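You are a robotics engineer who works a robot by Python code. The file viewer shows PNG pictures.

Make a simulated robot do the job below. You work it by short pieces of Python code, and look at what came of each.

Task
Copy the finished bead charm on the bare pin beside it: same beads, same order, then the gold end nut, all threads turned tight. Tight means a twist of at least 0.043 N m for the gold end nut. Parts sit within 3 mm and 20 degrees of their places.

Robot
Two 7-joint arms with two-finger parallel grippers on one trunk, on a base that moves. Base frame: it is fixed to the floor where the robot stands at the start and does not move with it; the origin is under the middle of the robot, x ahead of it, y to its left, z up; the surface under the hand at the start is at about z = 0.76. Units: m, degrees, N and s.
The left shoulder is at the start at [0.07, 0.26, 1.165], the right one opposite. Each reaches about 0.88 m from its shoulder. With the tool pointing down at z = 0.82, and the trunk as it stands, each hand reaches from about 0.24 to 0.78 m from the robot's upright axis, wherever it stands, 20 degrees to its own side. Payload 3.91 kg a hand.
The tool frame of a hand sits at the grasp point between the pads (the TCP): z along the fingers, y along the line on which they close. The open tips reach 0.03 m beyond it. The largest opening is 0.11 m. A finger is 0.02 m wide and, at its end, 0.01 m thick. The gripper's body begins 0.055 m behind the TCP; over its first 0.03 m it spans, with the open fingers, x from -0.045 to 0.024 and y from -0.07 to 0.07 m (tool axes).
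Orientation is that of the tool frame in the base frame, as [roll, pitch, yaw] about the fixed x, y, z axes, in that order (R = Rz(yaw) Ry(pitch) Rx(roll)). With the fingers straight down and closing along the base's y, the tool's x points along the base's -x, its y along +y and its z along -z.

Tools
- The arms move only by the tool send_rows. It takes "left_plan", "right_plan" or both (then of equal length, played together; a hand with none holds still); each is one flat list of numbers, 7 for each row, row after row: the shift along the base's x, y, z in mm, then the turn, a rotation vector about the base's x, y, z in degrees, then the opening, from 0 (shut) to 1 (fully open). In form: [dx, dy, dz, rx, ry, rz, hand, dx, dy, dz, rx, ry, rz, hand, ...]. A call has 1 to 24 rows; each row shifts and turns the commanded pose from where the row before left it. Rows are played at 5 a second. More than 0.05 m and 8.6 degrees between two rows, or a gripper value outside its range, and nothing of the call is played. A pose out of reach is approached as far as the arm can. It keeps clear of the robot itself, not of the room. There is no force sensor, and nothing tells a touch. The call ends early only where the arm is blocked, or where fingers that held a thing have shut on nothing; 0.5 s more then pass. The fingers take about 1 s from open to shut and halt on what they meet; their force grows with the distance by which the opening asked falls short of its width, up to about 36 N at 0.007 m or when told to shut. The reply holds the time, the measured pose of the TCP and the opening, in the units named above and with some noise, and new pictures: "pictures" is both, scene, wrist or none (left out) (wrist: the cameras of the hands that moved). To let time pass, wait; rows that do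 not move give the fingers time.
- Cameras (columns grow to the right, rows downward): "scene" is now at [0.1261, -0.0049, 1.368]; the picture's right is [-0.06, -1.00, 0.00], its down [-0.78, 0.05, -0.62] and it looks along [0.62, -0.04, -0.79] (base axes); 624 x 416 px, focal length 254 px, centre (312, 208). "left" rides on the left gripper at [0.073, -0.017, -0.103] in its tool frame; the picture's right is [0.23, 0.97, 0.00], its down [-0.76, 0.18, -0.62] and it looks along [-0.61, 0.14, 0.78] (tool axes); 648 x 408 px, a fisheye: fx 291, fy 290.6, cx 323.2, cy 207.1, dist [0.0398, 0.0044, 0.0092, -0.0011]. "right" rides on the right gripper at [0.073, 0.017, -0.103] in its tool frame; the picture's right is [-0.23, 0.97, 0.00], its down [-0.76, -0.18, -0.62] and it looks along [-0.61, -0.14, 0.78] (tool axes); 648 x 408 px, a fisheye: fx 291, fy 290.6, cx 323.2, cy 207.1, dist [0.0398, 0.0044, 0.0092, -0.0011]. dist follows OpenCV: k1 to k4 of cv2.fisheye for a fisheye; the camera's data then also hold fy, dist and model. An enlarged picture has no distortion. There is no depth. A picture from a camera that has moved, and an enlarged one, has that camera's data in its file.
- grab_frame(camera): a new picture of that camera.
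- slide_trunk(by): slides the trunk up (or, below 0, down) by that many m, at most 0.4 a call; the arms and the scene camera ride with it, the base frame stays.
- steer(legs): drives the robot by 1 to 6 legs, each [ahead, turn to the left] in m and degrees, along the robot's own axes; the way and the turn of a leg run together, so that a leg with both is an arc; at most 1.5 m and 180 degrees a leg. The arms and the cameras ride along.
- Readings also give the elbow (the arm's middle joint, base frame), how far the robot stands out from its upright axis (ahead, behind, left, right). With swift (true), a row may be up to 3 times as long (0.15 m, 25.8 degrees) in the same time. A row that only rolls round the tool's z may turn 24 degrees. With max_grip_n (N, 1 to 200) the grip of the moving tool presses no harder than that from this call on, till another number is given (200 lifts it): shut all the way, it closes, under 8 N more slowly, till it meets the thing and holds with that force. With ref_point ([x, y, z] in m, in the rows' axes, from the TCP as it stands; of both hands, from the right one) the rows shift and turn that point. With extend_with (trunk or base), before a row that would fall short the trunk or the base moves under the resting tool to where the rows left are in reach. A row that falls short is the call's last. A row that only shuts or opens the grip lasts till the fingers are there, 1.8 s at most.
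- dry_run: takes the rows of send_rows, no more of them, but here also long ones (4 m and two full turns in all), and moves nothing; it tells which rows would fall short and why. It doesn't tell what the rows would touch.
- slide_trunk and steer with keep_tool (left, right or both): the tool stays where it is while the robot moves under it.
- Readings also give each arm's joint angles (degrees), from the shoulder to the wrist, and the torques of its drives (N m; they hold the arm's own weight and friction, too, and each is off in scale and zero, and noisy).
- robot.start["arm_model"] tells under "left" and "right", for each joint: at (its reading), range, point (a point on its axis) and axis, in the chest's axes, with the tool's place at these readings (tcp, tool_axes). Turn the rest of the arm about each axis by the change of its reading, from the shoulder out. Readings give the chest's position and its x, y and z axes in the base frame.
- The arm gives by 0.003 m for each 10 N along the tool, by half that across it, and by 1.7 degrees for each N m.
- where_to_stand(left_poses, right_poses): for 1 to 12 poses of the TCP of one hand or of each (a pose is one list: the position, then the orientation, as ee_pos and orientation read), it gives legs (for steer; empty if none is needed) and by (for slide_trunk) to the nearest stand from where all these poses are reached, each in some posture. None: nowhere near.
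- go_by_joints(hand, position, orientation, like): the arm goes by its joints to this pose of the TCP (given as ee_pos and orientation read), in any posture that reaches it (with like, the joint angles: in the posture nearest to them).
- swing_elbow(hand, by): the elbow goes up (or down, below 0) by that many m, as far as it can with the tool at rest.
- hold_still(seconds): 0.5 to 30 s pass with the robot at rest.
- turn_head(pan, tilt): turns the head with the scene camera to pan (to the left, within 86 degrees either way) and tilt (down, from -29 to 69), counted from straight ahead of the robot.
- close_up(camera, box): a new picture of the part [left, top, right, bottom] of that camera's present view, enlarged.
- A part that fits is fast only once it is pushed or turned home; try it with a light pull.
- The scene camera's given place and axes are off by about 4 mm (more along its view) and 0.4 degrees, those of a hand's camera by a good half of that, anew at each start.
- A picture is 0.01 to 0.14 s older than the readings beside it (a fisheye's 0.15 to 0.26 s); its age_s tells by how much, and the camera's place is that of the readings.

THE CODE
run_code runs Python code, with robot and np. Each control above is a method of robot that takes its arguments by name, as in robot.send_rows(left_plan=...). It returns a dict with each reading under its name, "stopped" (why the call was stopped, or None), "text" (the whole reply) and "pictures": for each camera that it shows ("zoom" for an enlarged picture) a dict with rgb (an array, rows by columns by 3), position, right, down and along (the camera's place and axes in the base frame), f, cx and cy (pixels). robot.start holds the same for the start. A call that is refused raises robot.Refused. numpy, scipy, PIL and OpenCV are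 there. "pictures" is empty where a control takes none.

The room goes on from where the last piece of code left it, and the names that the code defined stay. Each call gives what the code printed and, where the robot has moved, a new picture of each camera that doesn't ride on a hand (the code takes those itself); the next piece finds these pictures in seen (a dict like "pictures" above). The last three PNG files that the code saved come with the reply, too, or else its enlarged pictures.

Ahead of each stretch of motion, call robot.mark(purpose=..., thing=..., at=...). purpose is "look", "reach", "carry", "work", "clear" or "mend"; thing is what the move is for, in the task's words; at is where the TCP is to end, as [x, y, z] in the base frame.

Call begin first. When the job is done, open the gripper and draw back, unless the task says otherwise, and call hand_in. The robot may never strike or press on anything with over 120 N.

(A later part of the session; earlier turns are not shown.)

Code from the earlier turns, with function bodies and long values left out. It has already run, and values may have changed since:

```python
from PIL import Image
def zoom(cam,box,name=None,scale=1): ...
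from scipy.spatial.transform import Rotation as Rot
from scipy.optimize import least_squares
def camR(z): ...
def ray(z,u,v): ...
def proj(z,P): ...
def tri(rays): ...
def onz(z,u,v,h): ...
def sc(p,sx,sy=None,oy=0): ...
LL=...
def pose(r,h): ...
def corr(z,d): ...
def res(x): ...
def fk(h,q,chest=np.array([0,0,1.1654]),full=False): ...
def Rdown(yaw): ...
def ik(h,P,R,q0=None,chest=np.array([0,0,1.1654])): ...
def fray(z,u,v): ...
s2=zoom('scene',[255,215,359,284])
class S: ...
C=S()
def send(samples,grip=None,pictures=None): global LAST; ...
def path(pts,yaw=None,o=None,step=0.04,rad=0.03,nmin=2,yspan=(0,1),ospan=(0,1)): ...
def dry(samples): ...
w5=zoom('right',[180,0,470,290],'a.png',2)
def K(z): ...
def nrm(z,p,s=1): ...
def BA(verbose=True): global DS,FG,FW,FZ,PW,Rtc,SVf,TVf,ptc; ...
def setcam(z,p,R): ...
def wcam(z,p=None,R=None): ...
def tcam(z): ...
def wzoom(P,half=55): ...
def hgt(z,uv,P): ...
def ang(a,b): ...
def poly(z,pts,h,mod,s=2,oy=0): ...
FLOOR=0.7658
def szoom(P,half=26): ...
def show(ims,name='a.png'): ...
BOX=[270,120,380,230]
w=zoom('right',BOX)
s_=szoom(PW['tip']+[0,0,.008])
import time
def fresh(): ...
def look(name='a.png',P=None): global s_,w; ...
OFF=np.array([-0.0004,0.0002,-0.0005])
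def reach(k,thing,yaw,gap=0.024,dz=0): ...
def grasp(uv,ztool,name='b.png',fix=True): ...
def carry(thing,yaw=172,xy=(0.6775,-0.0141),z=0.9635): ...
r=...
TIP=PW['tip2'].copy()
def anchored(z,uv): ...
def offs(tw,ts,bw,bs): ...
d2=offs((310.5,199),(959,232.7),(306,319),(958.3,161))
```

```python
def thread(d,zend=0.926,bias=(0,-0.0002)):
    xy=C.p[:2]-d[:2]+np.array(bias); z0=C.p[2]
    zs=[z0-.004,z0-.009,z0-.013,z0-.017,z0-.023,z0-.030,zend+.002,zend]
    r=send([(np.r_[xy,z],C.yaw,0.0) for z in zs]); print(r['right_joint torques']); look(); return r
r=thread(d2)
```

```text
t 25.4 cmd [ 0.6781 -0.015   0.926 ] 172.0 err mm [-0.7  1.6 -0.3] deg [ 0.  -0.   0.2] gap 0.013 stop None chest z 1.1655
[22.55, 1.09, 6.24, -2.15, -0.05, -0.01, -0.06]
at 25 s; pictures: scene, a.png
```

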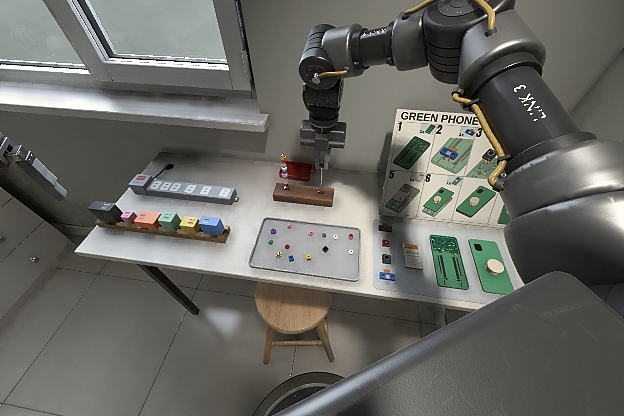

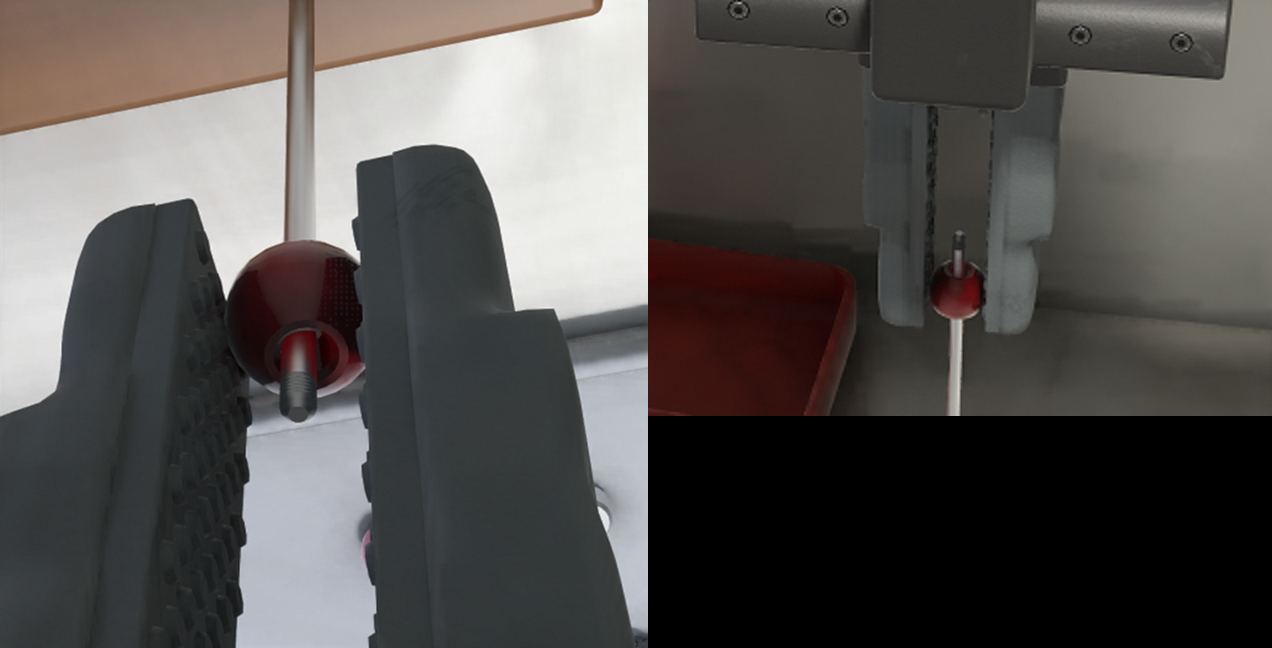

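```python
def release(thing,gap=0.024):
    robot.mark(purpose='clear',thing=thing,at=[float(v) for v in C.p])
    return send([(C.p,C.yaw,gap/0.11)])
r=release('red round bead')
look('b.png',P=np.array([.678,-.014,.83]))
W5=setcam(w5,*SVf['v2']);S2=setcam(s2,*SVf['s1'])
print('right rim inner',[onz(W5,*sc(p,2),FLOOR) for p in [(1040,660),(1160,330),(960,850)]])
print('right rim top',[onz(W5,*sc(p,2),FLOOR+.006) for p in [(1062,660),(1185,330)]])
print('far rim inner',[onz(S2,*sc(p,2,2,832),FLOOR) for p in [(430,908),(900,965),(1150,1000)]])
print('left rim inner',[onz(S2,*sc(p,2,2,832),FLOOR) for p in [(105,930),(40,1130)]])
left=[k for k in LL if k not in('spacerB','redB')]; PW['nut']=np.array([0.4718,0.1055,0.776]); left.append('nut')
def clear(k,yaw,gap=.024):
    R=Rdown(yaw); o=[]
    for j in left:
        if j==k: continue
        q=np.abs(R.T@(PW[j]-PW[k])); o.append((round(1000*(np.hypot(max(q[0]-.010,0),max(q[1]-gap/2-.011,0))-(.009 if j in('black','blue','yellow','purple') else .0062 if 'spacer' in j else .0075)),1),j))
    return min(o)
for k in ('whiteA','whiteB','yellow','purple','stripe','blue','pinkround','spacerA','redA','nut'): print(k,[(y,)+tuple(map(str,clear(k,y))) for y in (160,172,185,195)])
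```

```text
t 26.0 cmd [ 0.6781 -0.015   0.926 ] 172.0 err mm [-0.5  1.7 -0.6] deg [ 0.  -0.   0.2] gap 0.0238 stop None chest z 1.1655
right rim inner [array([ 0.4735, -0.1147,  0.7658]), array([ 0.5198, -0.1221,  0.7658]), array([ 0.4367, -0.1068,  0.7658])]
right rim top [array([ 0.4759, -0.1159,  0.7718]), array([ 0.5205, -0.1228,  0.7718])]
far rim inner [array([0.5889, 0.0784, 0.7658]), array([ 0.57  , -0.0374,  0.7658]), array([ 0.5588, -0.0974,  0.7658])]
left rim inner [array([0.5831, 0.1584, 0.7658]), array([0.5246, 0.1671, 0.7658])]
whiteA [(160, '3.8', 'spacerA'), (172, '4.0', 'spacerA'), (185, '2.6', 'spacerA'), (195, '2.2', 'spacerA')]
whiteB [(160, '29.6', 'stripe'), (172, '31.2', 'stripe'), (185, '30.5', 'stripe'), (195, '28.3', 'stripe')]
yellow [(160, '12.1', 'blue'), (172, '13.3', 'blue'), (185, '14.1', 'blue'), (195, '13.1', 'blue')]
purple [(160, '17.1', 'pinkround'), (172, '15.4', 'pinkround'), (185, '16.0', 'pinkround'), (195, '17.2', 'pinkround')]
stripe [(160, '10.5', 'whiteA'), (172, '12.1', 'whiteA'), (185, '12.2', 'whiteA'), (195, '10.9', 'whiteA')]
blue [(160, '5.3', 'nut'), (172, '4.8', 'nut'), (185, '3.2', 'nut'), (195, '4.3', 'nut')]
pinkround [(160, '15.6', 'purple'), (172, '13.9', 'purple'), (185, '14.5', 'purple'), (195, '15.7', 'purple')]
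spacerA [(160, '2.5', 'whiteA'), (172, '2.7', 'whiteA'), (185, '1.3', 'whiteA'), (195, '0.9', 'whiteA')]
redA [(160, '11.1', 'blue'), (172, '10.9', 'nut'), (185, '6.2', 'nut'), (195, '2.7', 'nut')]
nut [(160, '3.8', 'blue'), (172, '3.3', 'blue'), (185, '1.7', 'blue'), (195, '2.7', 'redA')]
at 26 s; pictures: scene, b.png
```

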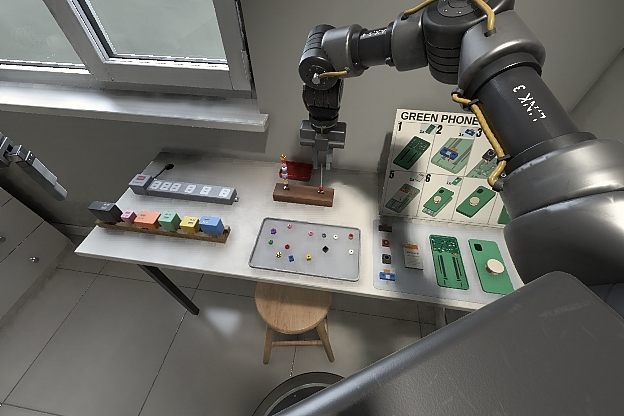

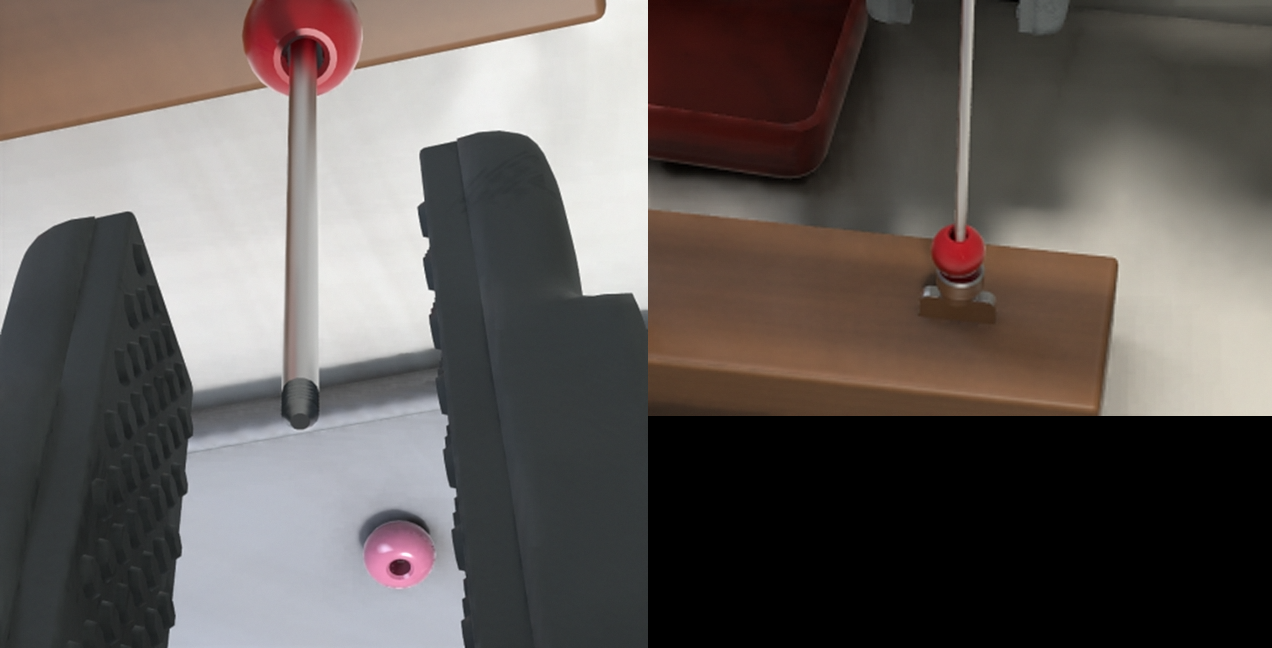

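```python
OFF=np.array([-0.0004,0.0005,-0.0005])
def look(name='a.png',P=None):
    global w,s_
    fresh(); s_=szoom(PW['tip']+[0,0,.008] if P is None else P); time.sleep(.3); robot.grab_frame(camera='right'); w=zoom('right',BOX); show([w['rgb'],s_['rgb']],name)
r=reach('whiteA','white bead',172)
look(P=PW['whiteA'])
print(proj(tcam(w),[0,0,0.0294-0.0085]))
```

```text
t 28.5 cmd [ 0.5283 -0.0512  0.7958] 172 err mm [ 0.1  1.7 -0.9] deg [ 0.  -0.   0.2] gap 0.0238 stop None chest z 1.1643
[299.6448 316.1538]
at 29 s; pictures: scene, a.png
```

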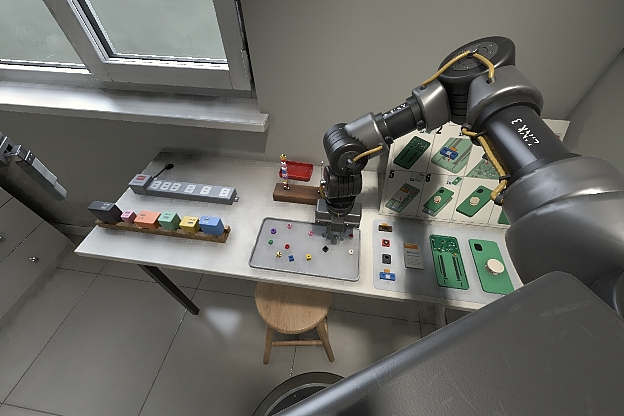

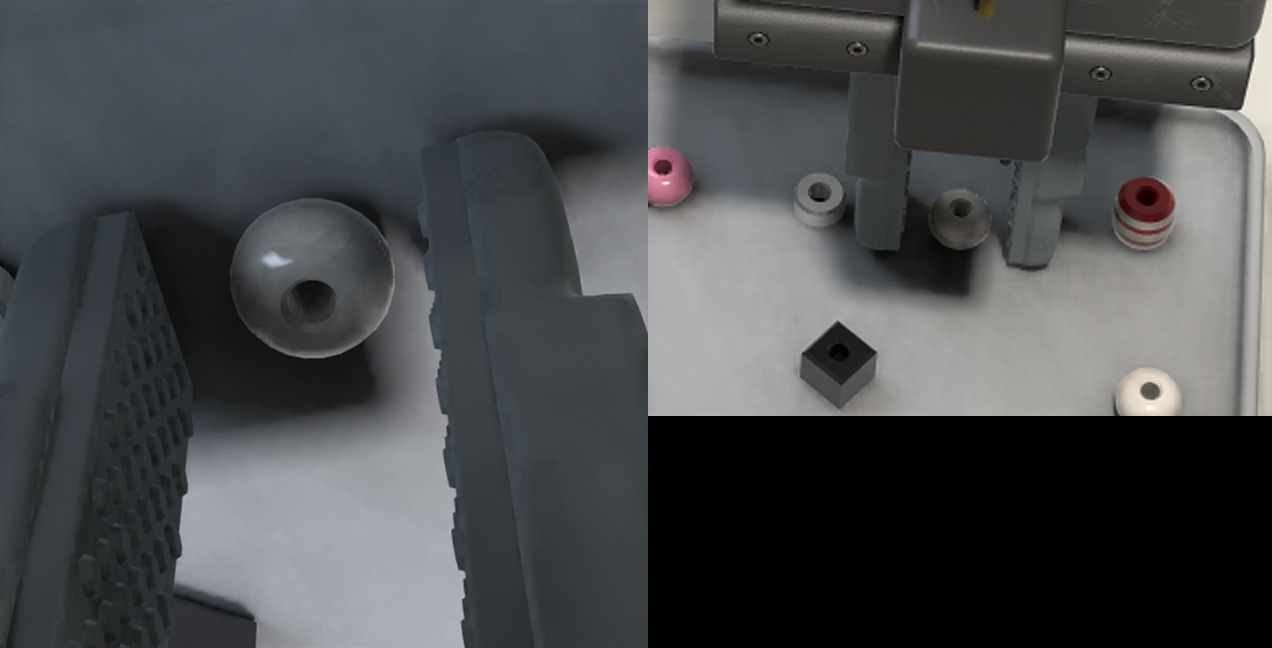

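```python
def intool(P,uw,us,corners,gap):
    o,d=ray(s_,us[0]-648,us[1]); Sx=dict(s_); Sx['position']=o+(P-o)-d*((P-o)@d); R=Rdown(C.yaw)
    def f(t):
        out=list(proj(wcam(w,C.p+t),P)-uw)
        for sy,uv in corners: out+=list(proj(Sx,C.p+t+R@np.array([-FW,sy*(gap/2+FG),FZ]))-(uv[0]-648,uv[1]))
        return out
    s=least_squares(f,np.zeros(3),x_scale=1e-3); q=R.T@(P-C.p-s.x); print('tool-cmd',np.round(s.x*1000,2),'part in tool',np.round(q*1000,2),'res',np.round(s.fun,1)); return q
q=intool(PW['whiteA'],(311.5,301),(960,207.5),[(-1,(901,249)),(1,(1007,264))],.0238)
if q[2]<0.0222:
    r=grasp((311.5,301),q[2])
    if 0.012<r['right_finger_gap']<0.016:
        r=carry('white bead',xy=(0.6775,-0.0144)); look()
```

```text
tool-cmd [-0.65  1.51  1.04] part in tool [ 0.39  0.97 22.37] res [-2.   0.3 -4.2  1.  -1.1 -2.3]
at 29 s; pictures: none, as the robot has not moved
```

```python
w9=zoom('right',[160,40,490,370],'a.png',2)
for k in left: print(k,proj(wcam(w9),PW[k])*2+.5)
Image.fromarray(s_['rgb'][130:310,180:450]).resize((1080,720),Image.LANCZOS).save('b.png')
```

```text
whiteB [934.6077 701.9483]
yellow [409.1408 909.8319]
blue [235.2384 961.098 ]
black [556.8453 779.8649]
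stripe [913.0231 476.6173]
whiteA [629.6935 549.0798]
spacerA [426.6044 568.3145]
pinkrond [208.2892 618.5149]
redA [ 74.6049 878.0913]
green [-157.0851  887.8025]
pinkround [-214.5247  626.3259]
purple [-300.5652  746.7461]
nut [ 83.0671 961.2992]
at 29 s; pictures: a.png, b.png
```

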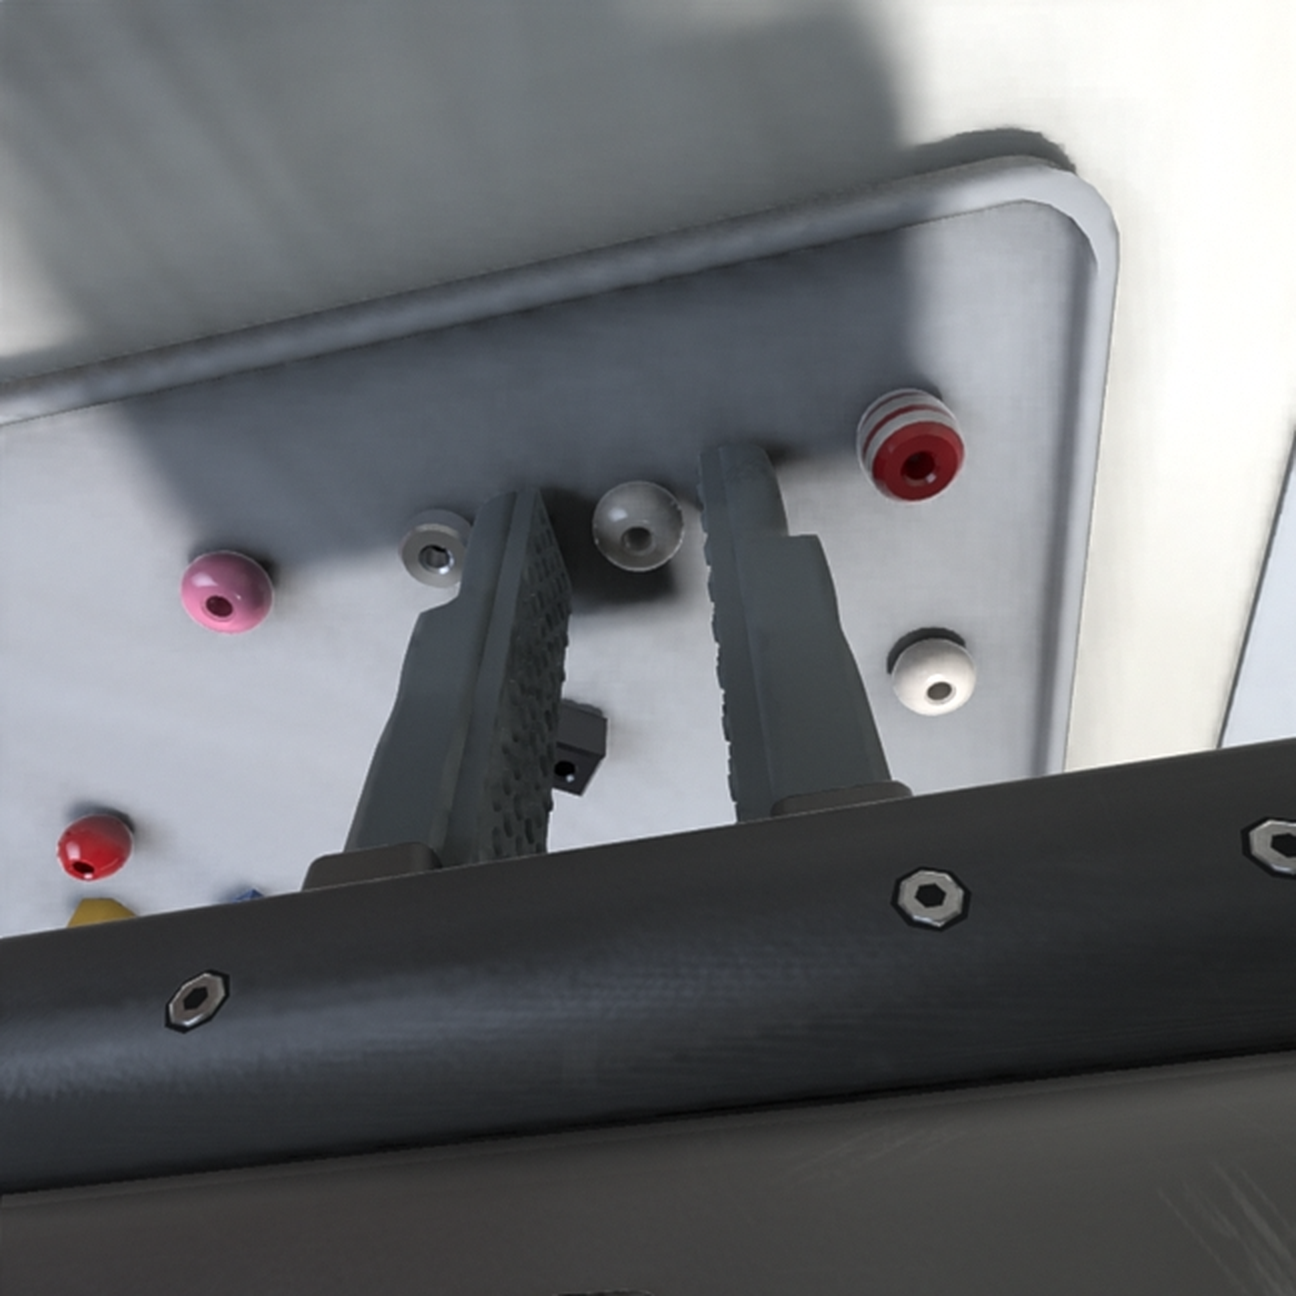

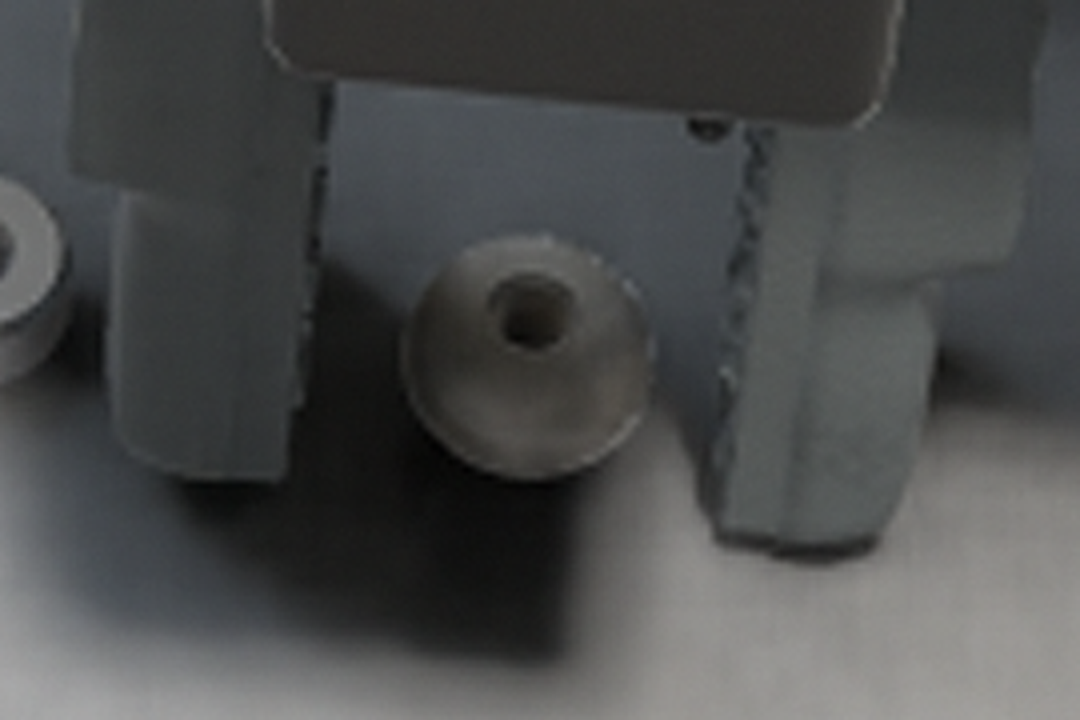

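```python
def pnp(z,obs,s=2):
    def f(x):
        W=wcam(z,C.p+x[:3],Rot.from_rotvec(x[3:]).as_matrix()@Rdown(C.yaw)); out=[]
        for k,p in obs.items(): out+=list((proj(W,PW[k])-sc(p,s))/.5)
        return out+list(x[3:]/np.radians(.2))
    s_=least_squares(f,np.zeros(6),x_scale=1e-3); print('tool-cmd',np.round(s_.x[:3]*1000,2),np.round(np.degrees(s_.x[3:]),2),s_.cost); return s_.x
x=pnp(w9,dict(whiteB=(939,690),black=(564,768),stripe=(918,466),whiteA=(636,538),spacerA=(434,557),pinkrond=(217,606),redA=(84,866)))
zt=C.p[2]+x[2]-PW['whiteA'][2]; print(zt)
if zt<0.0222:
    r=grasp((311.5,301),zt)
    if 0.012<r['right_finger_gap']<0.016:
        r=carry('white bead',xy=(0.6775,-0.0144)); look()
```

```text
tool-cmd [-0.37  1.2   2.  ] [ 0.16  0.14 -0.02] 2.935043855823086
0.023329682890151027
at 29 s; pictures: none, as the robot has not moved
```

```python
r=robot.hold_still(seconds=0.5); print(r['clock'],(np.array(r['right_ee_pos'])-C.p)*1000)
look(P=PW['whiteA'])
```

```text
29.0 [ 0.0941  1.5324 -0.8   ]
at 29 s; pictures: scene, a.png
```

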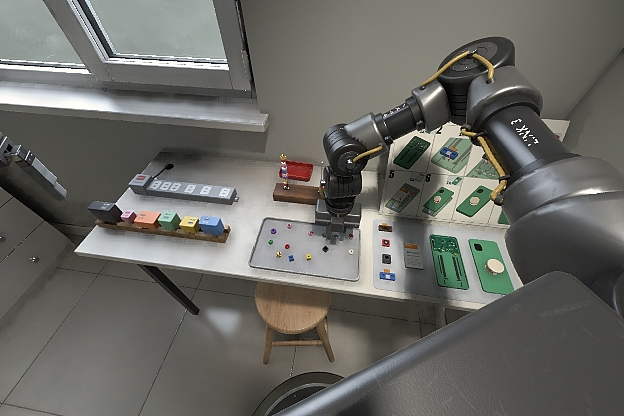

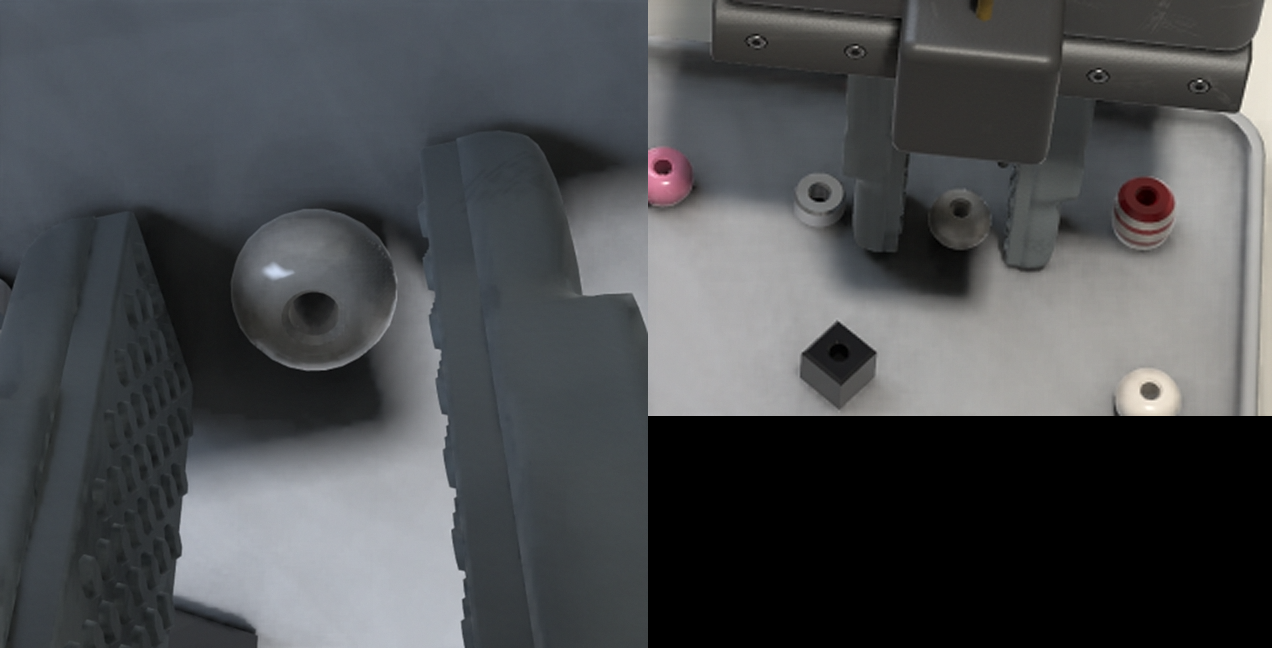

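```python
def rest(sm,n=2): return sm+[sm[-1]]*n
def look(name='a.png',P=None):
    global w,s_
    seen['scene']=robot.grab_frame(camera='scene')['pictures']['scene']; s_=szoom(PW['tip']+[0,0,.008] if P is None else P); w=zoom('right',BOX); show([w['rgb'],s_['rgb']],name)
def reach(k,thing,yaw,gap=0.024,dz=0):
    T=np.r_[PW[k][:2],FLOOR+0.0295+dz]-OFF
    robot.mark(purpose='reach',thing=thing,at=[float(v) for v in T])
    up=np.r_[C.p[:2],0.972]; d=T[:2]-up[:2]; d/=np.linalg.norm(d)
    sm=path([up,np.r_[up[:2]+d*0.05,0.965],T+[0,0,0.06],T+[0,0,0.010]],yaw=yaw,o=gap/0.11,rad=0.02,yspan=(.2,.8),ospan=(0,.02))
    sm+=[(T+[0,0,.003],yaw,gap/.11),(T,yaw,gap/.11)]
    return send(rest(sm))
def carry(thing,yaw=172,xy=(0.6775,-0.0146),z=0.9640):
    robot.mark(purpose='carry',thing=thing,at=[0.678,-0.014,0.926])
    H=np.r_[xy,z]; d=H[:2]-C.p[:2]; d/=np.linalg.norm(d)
    sm=path([C.p+[0,0,0.06],np.r_[H[:2]-d*.055,z+.008],H+[0,0,.010],H],yaw=yaw,rad=0.04,yspan=(.1,.9))
    return send(rest(sm))
r=grasp((313.5,312),0.021)
if 0.012<r['right_finger_gap']<0.016:
    r=carry('white bead'); look()
```

```text
part in tool mm [ 0.0727  1.2502 21.    ]
t 30.2 cmd [ 0.5282 -0.0525  0.7958] 172 err mm [ 0.1  1.3 -1.3] deg [ 0.  -0.   0.2] gap 0.0134 stop None chest z 1.1643
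t 32.5 cmd [ 0.6775 -0.0146  0.964 ] 172.0 err mm [-1.2  2.4 -1.3] deg [0.01 0.1  0.2 ] gap 0.0133 stop None chest z 1.1633
at 33 s; pictures: scene, b.png, a.png
```

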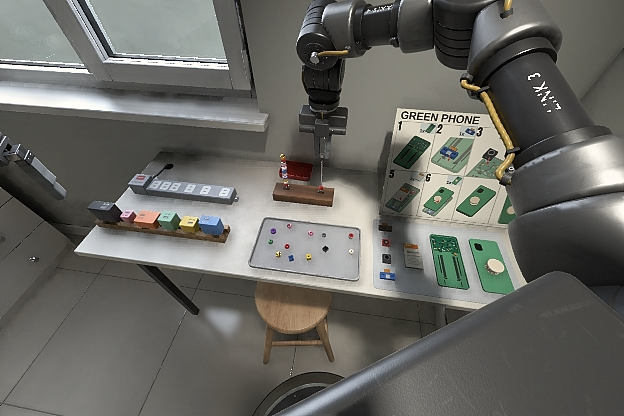

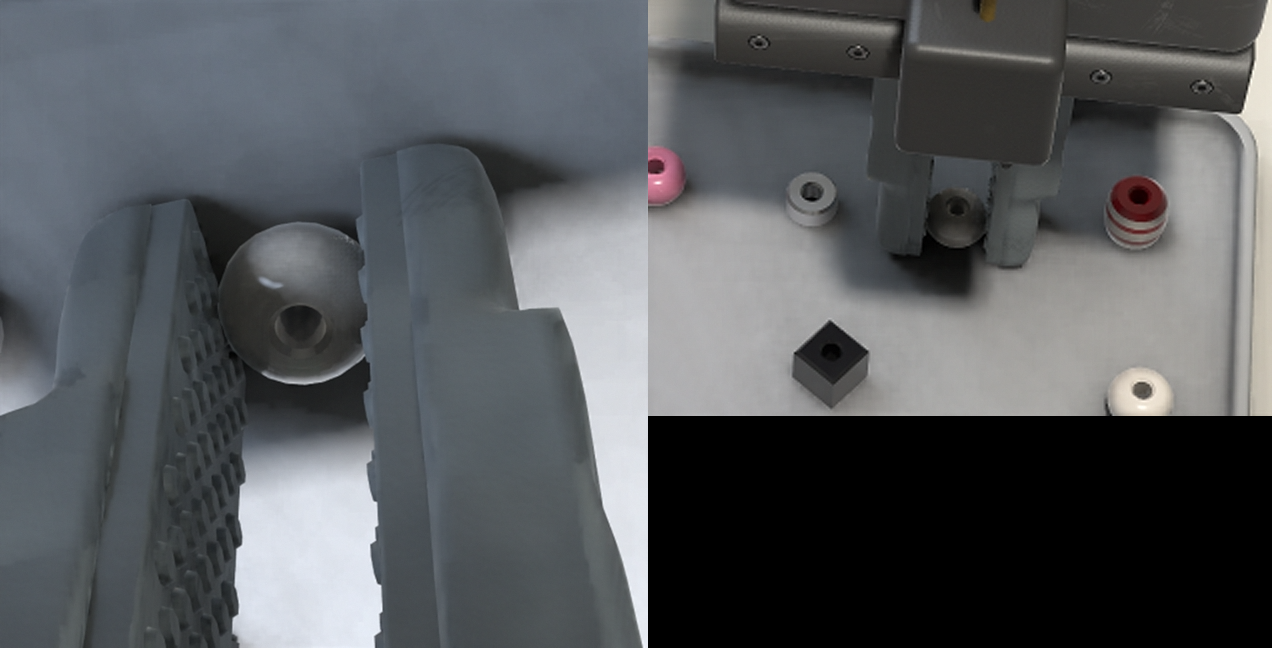

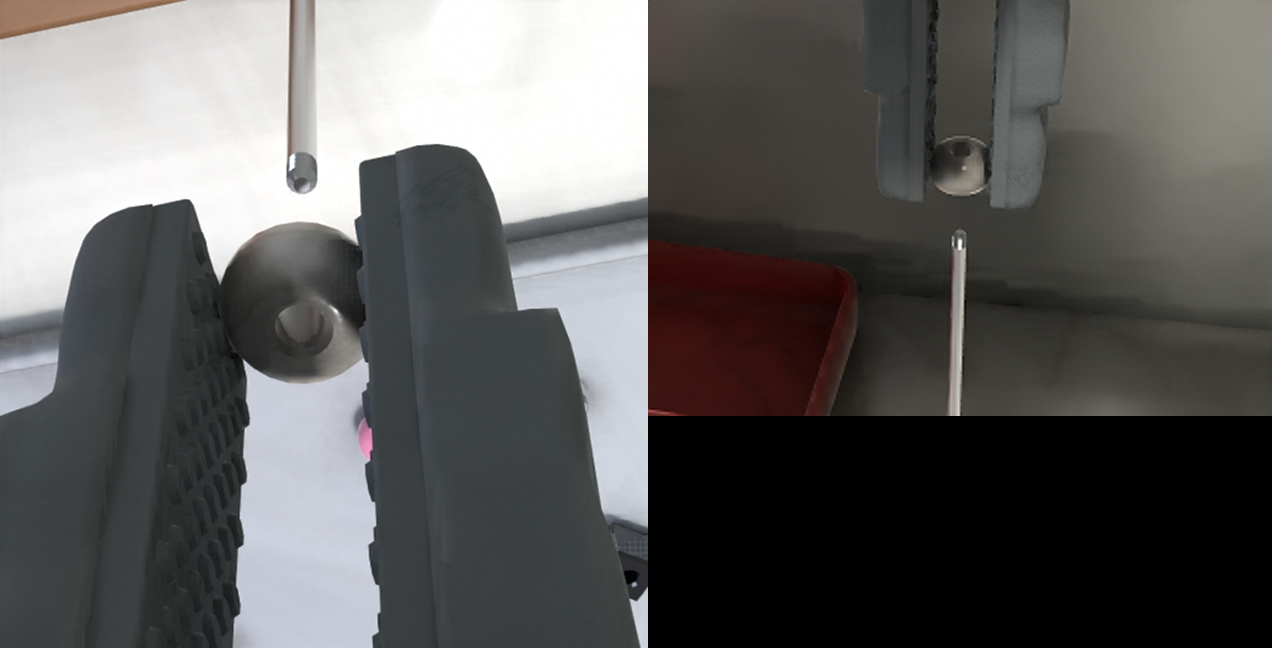

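```python
d1=offs((302,185),(959.5,232),(300.5,325),(961.7,150))
d2=offs((302,185),(959.5,232),(301,302.5),(961.3,166))
def thread(d,zend=0.926,bias=(0,0)):
    xy=C.p[:2]-d[:2]+np.array(bias); z0=C.p[2]
    zs=[z0-.003,z0-.008,z0-.012,z0-.016,z0-.022,z0-.030,zend+.002,zend]
    r=send([(np.r_[xy,z],C.yaw,0.0) for z in zs]); print(r['right_joint torques']); look(); return r
if np.linalg.norm((d1-d2)[:2])<0.0005 and np.linalg.norm(d2[:2])<0.003: r=thread(d2)
```

```text
part-tip mm [-0.96  0.43 24.  ] ray miss 0.22 wrist shift [-0.47  0.94  0.41]
part-tip mm [-1.22  0.5  19.8 ] ray miss 0.32 wrist shift [-0.47  0.94  0.41]
t 34.4 cmd [ 0.6787 -0.0151  0.926 ] 172.0 err mm [-0.3  1.6 -0.4] deg [ 0.  -0.   0.2] gap 0.0133 stop None chest z 1.1637
[22.46, 0.36, 5.95, -2.88, 0.04, -0.09, -0.08]
at 34 s; pictures: scene, a.png
```

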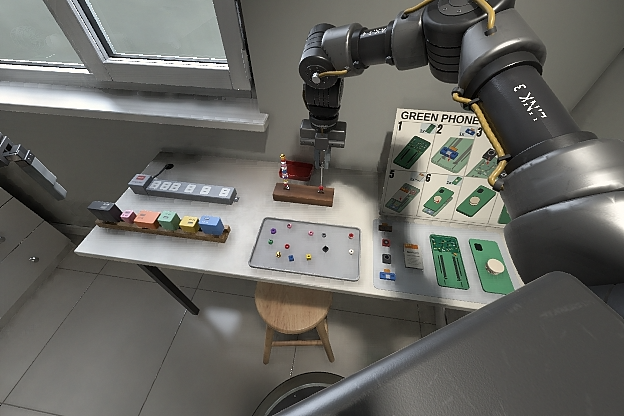

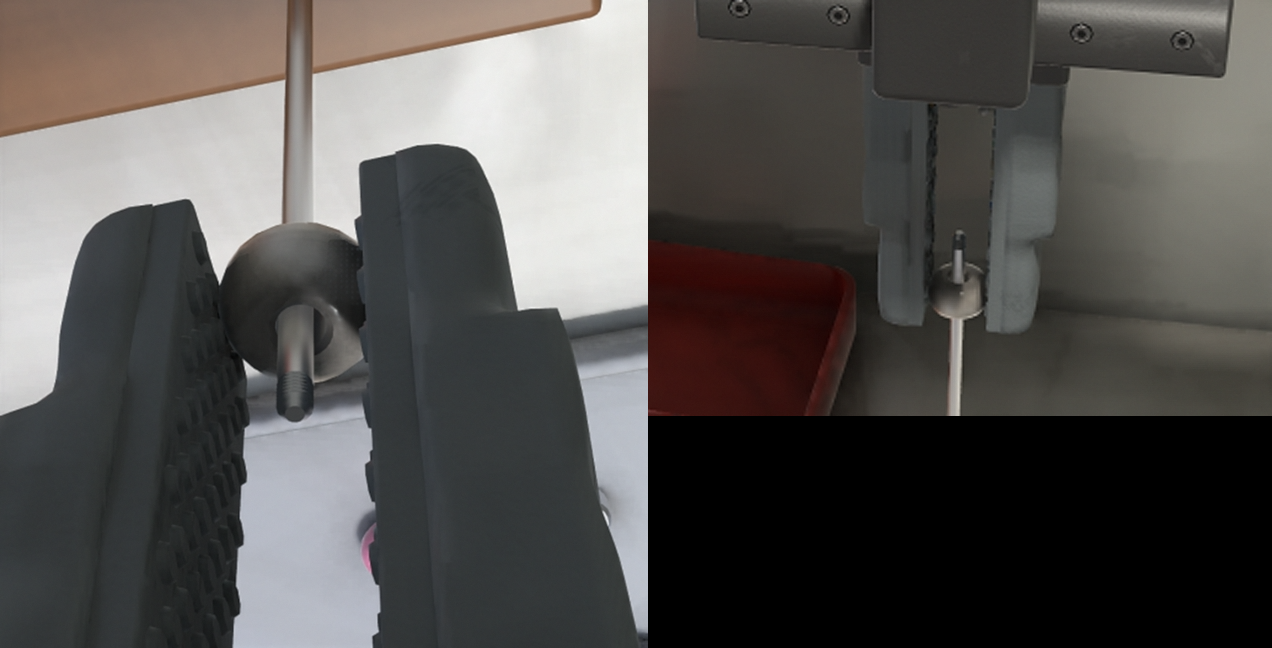

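```python
OFF=np.array([-0.0002,0.0012,-0.0005])
def stack(name='c.png'):
    seen['scene']=robot.grab_frame(camera='scene')['pictures']['scene']
    z=szoom(np.array([.686,.04,.862]),half=42); Image.fromarray(z['rgb']).resize((1248,832),Image.LANCZOS).save(name); return z
r=release('white bead'); left.remove('whiteA')
r=reach('yellow','yellow cube bead',188)
look(P=PW['yellow']); stack()
print(proj(tcam(w),[0,0,0.0294-0.0114]))
```

```text
t 35.0 cmd [ 0.6787 -0.0151  0.926 ] 172.0 err mm [-1.1  0.9 -0.2] deg [ 0.  -0.   0.2] gap 0.0246 stop None chest z 1.1637
t 37.9 cmd [0.4634 0.0241 0.7958] 188 err mm [-0.3 -1.  -0.2] deg [-0.17 -0.23 -0.  ] gap 0.0246 stop None chest z 1.1665
[299.4883 334.201 ]
at 38 s; pictures: scene, a.png, c.png
```

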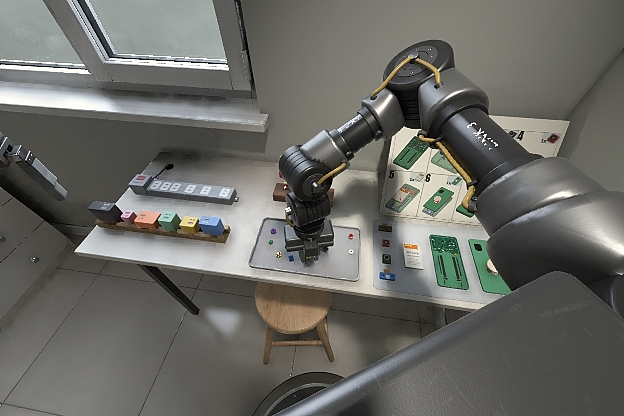

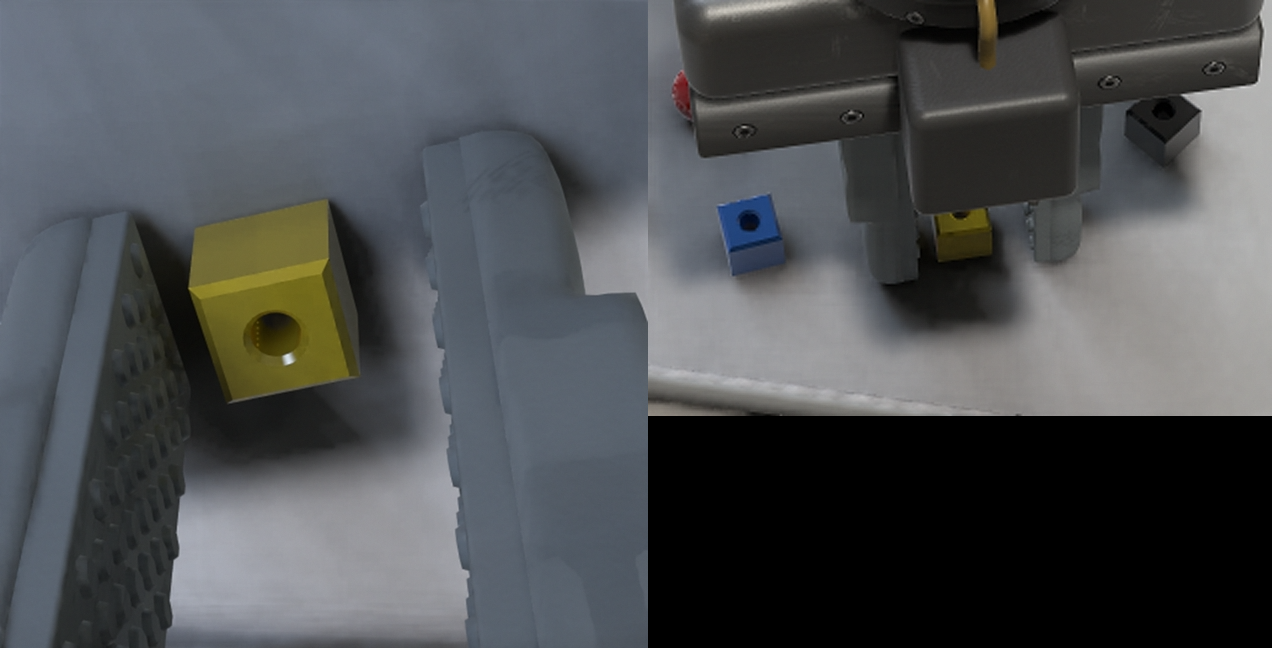

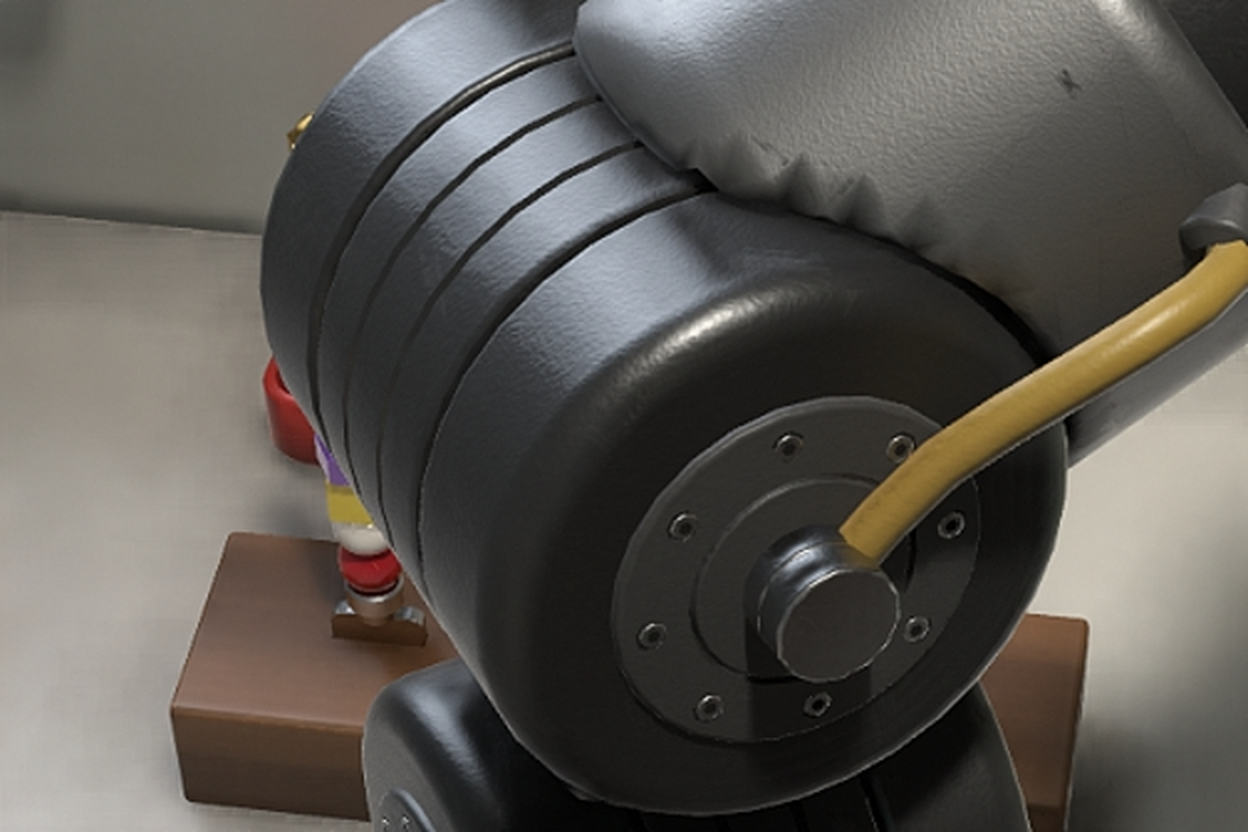

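```python
r=grasp((277,334),0.018)
if 0.011<r['right_finger_gap']<0.013:
    r=carry('yellow cube bead',yaw=171,xy=(0.6778,-0.0146)); look(); stack()
```

```text
part in tool mm [ 0.46   -1.8612 18.    ]
t 39.4 cmd [0.4635 0.026  0.7958] 188 err mm [-0.2  0.  -0.9] deg [-0.18 -0.13 -0.  ] gap 0.0115 stop None chest z 1.1664
t 41.9 cmd [ 0.6778 -0.0146  0.964 ] 171.0 err mm [-0.5 -0.7 -0.4] deg [-0.11 -0.08 -0.  ] gap 0.0119 stop None chest z 1.1643
at 42 s; pictures: scene, b.png, a.png, c.png
```

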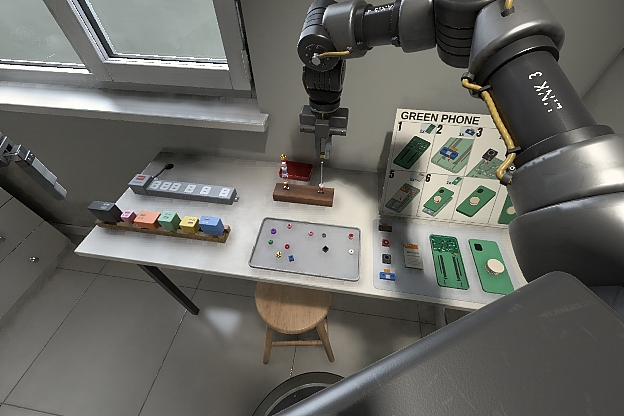

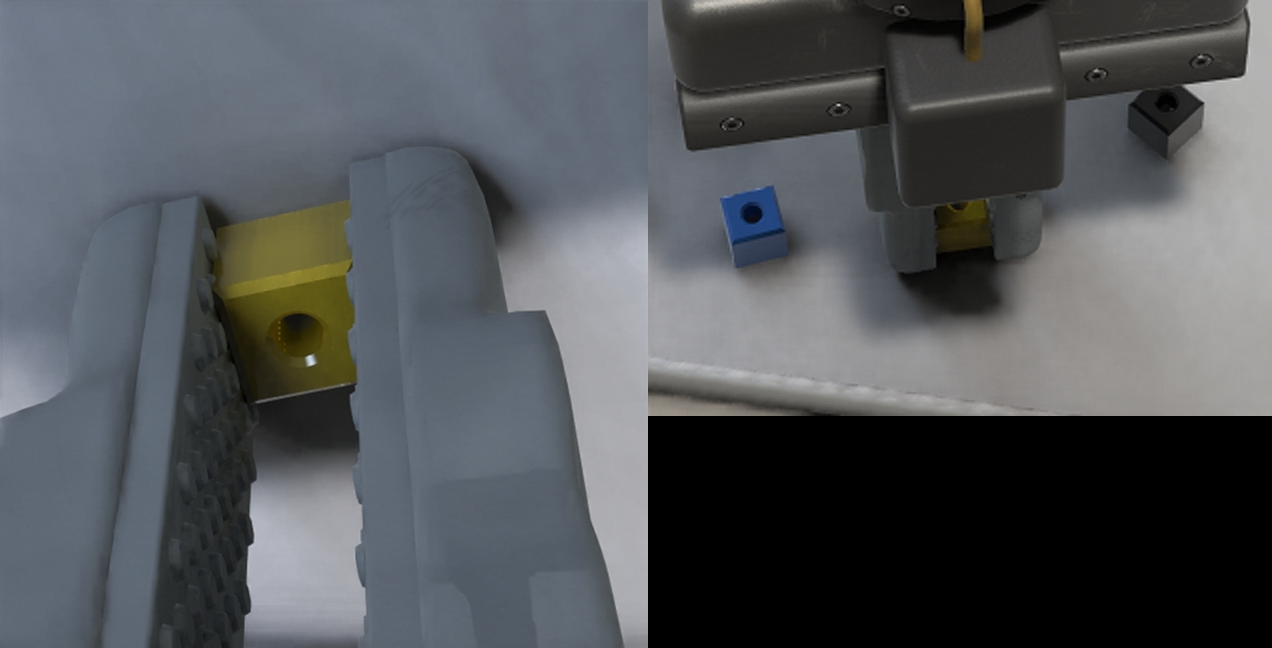

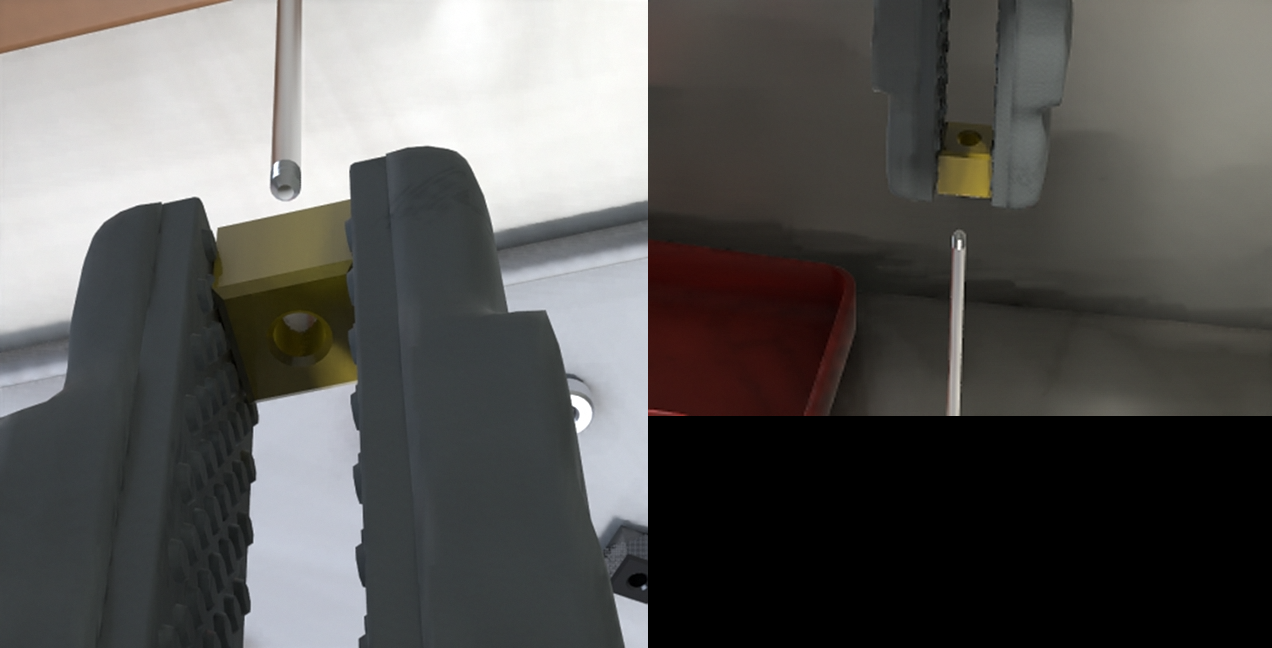

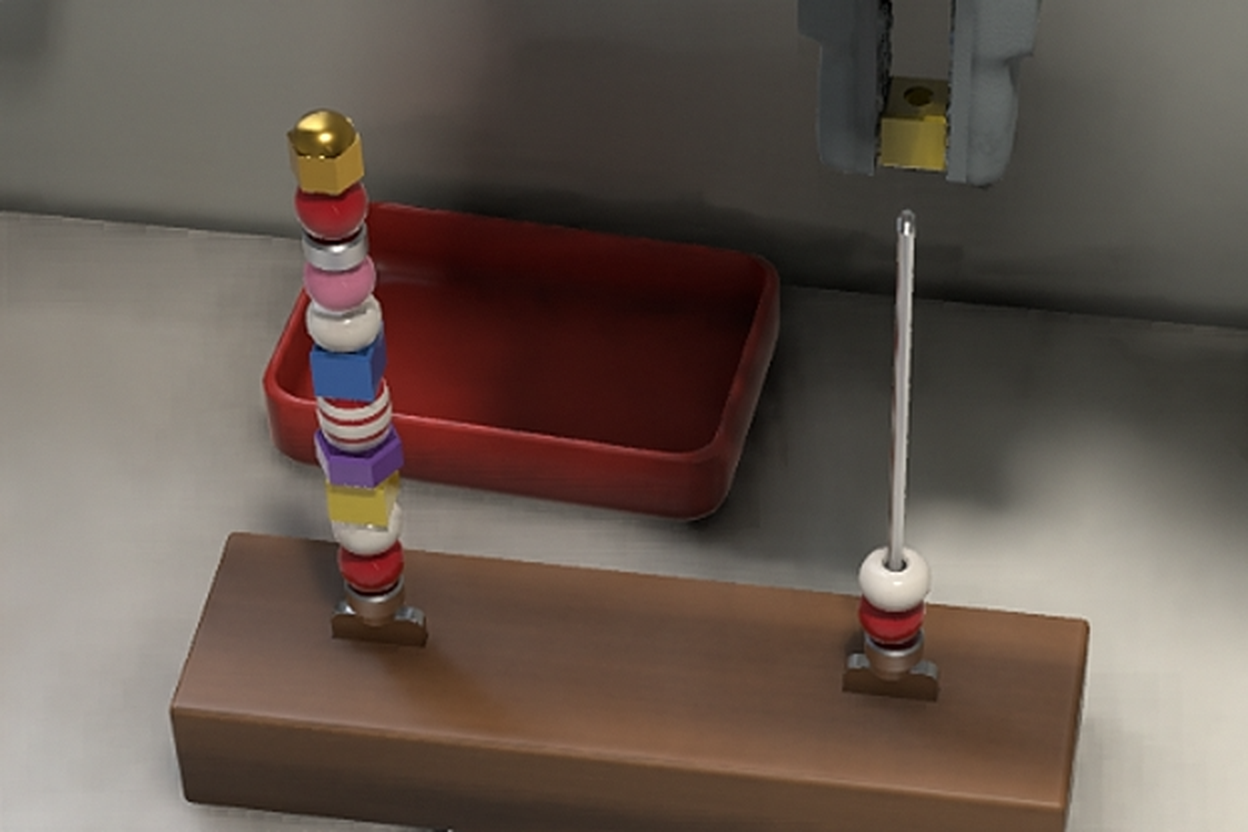

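```python
d1=offs((285.5,192),(959.3,232.5),(301.5,338),(970,137.5))
def thread(d,zend=0.926,bias=(0,0)):
    xy=C.p[:2]-d[:2]+np.array(bias); z0=C.p[2]
    zs=[z0-.003,z0-.008,z0-.012,z0-.016,z0-.022,z0-.030,zend+.002,zend,zend]
    r=send([(np.r_[xy,z],C.yaw,0.0) for z in zs]); print(r['right_joint torques']); look(); return r
if np.linalg.norm(d1[:2])<0.003: r=thread(d1)
```

```text
part-tip mm [-0.32 -1.68 27.03] ray miss 0.07 wrist shift [-0.78 -0.81  0.2 ]
t 43.8 cmd [ 0.6781 -0.0129  0.926 ] 171.0 err mm [1.4 0.2 0.6] deg [-0.02 -0.1   0.  ] gap 0.0119 stop None chest z 1.1643
[22.42, 0.42, 5.55, -2.29, -0.01, -0.07, 0.0]
at 44 s; pictures: scene, a.png
```

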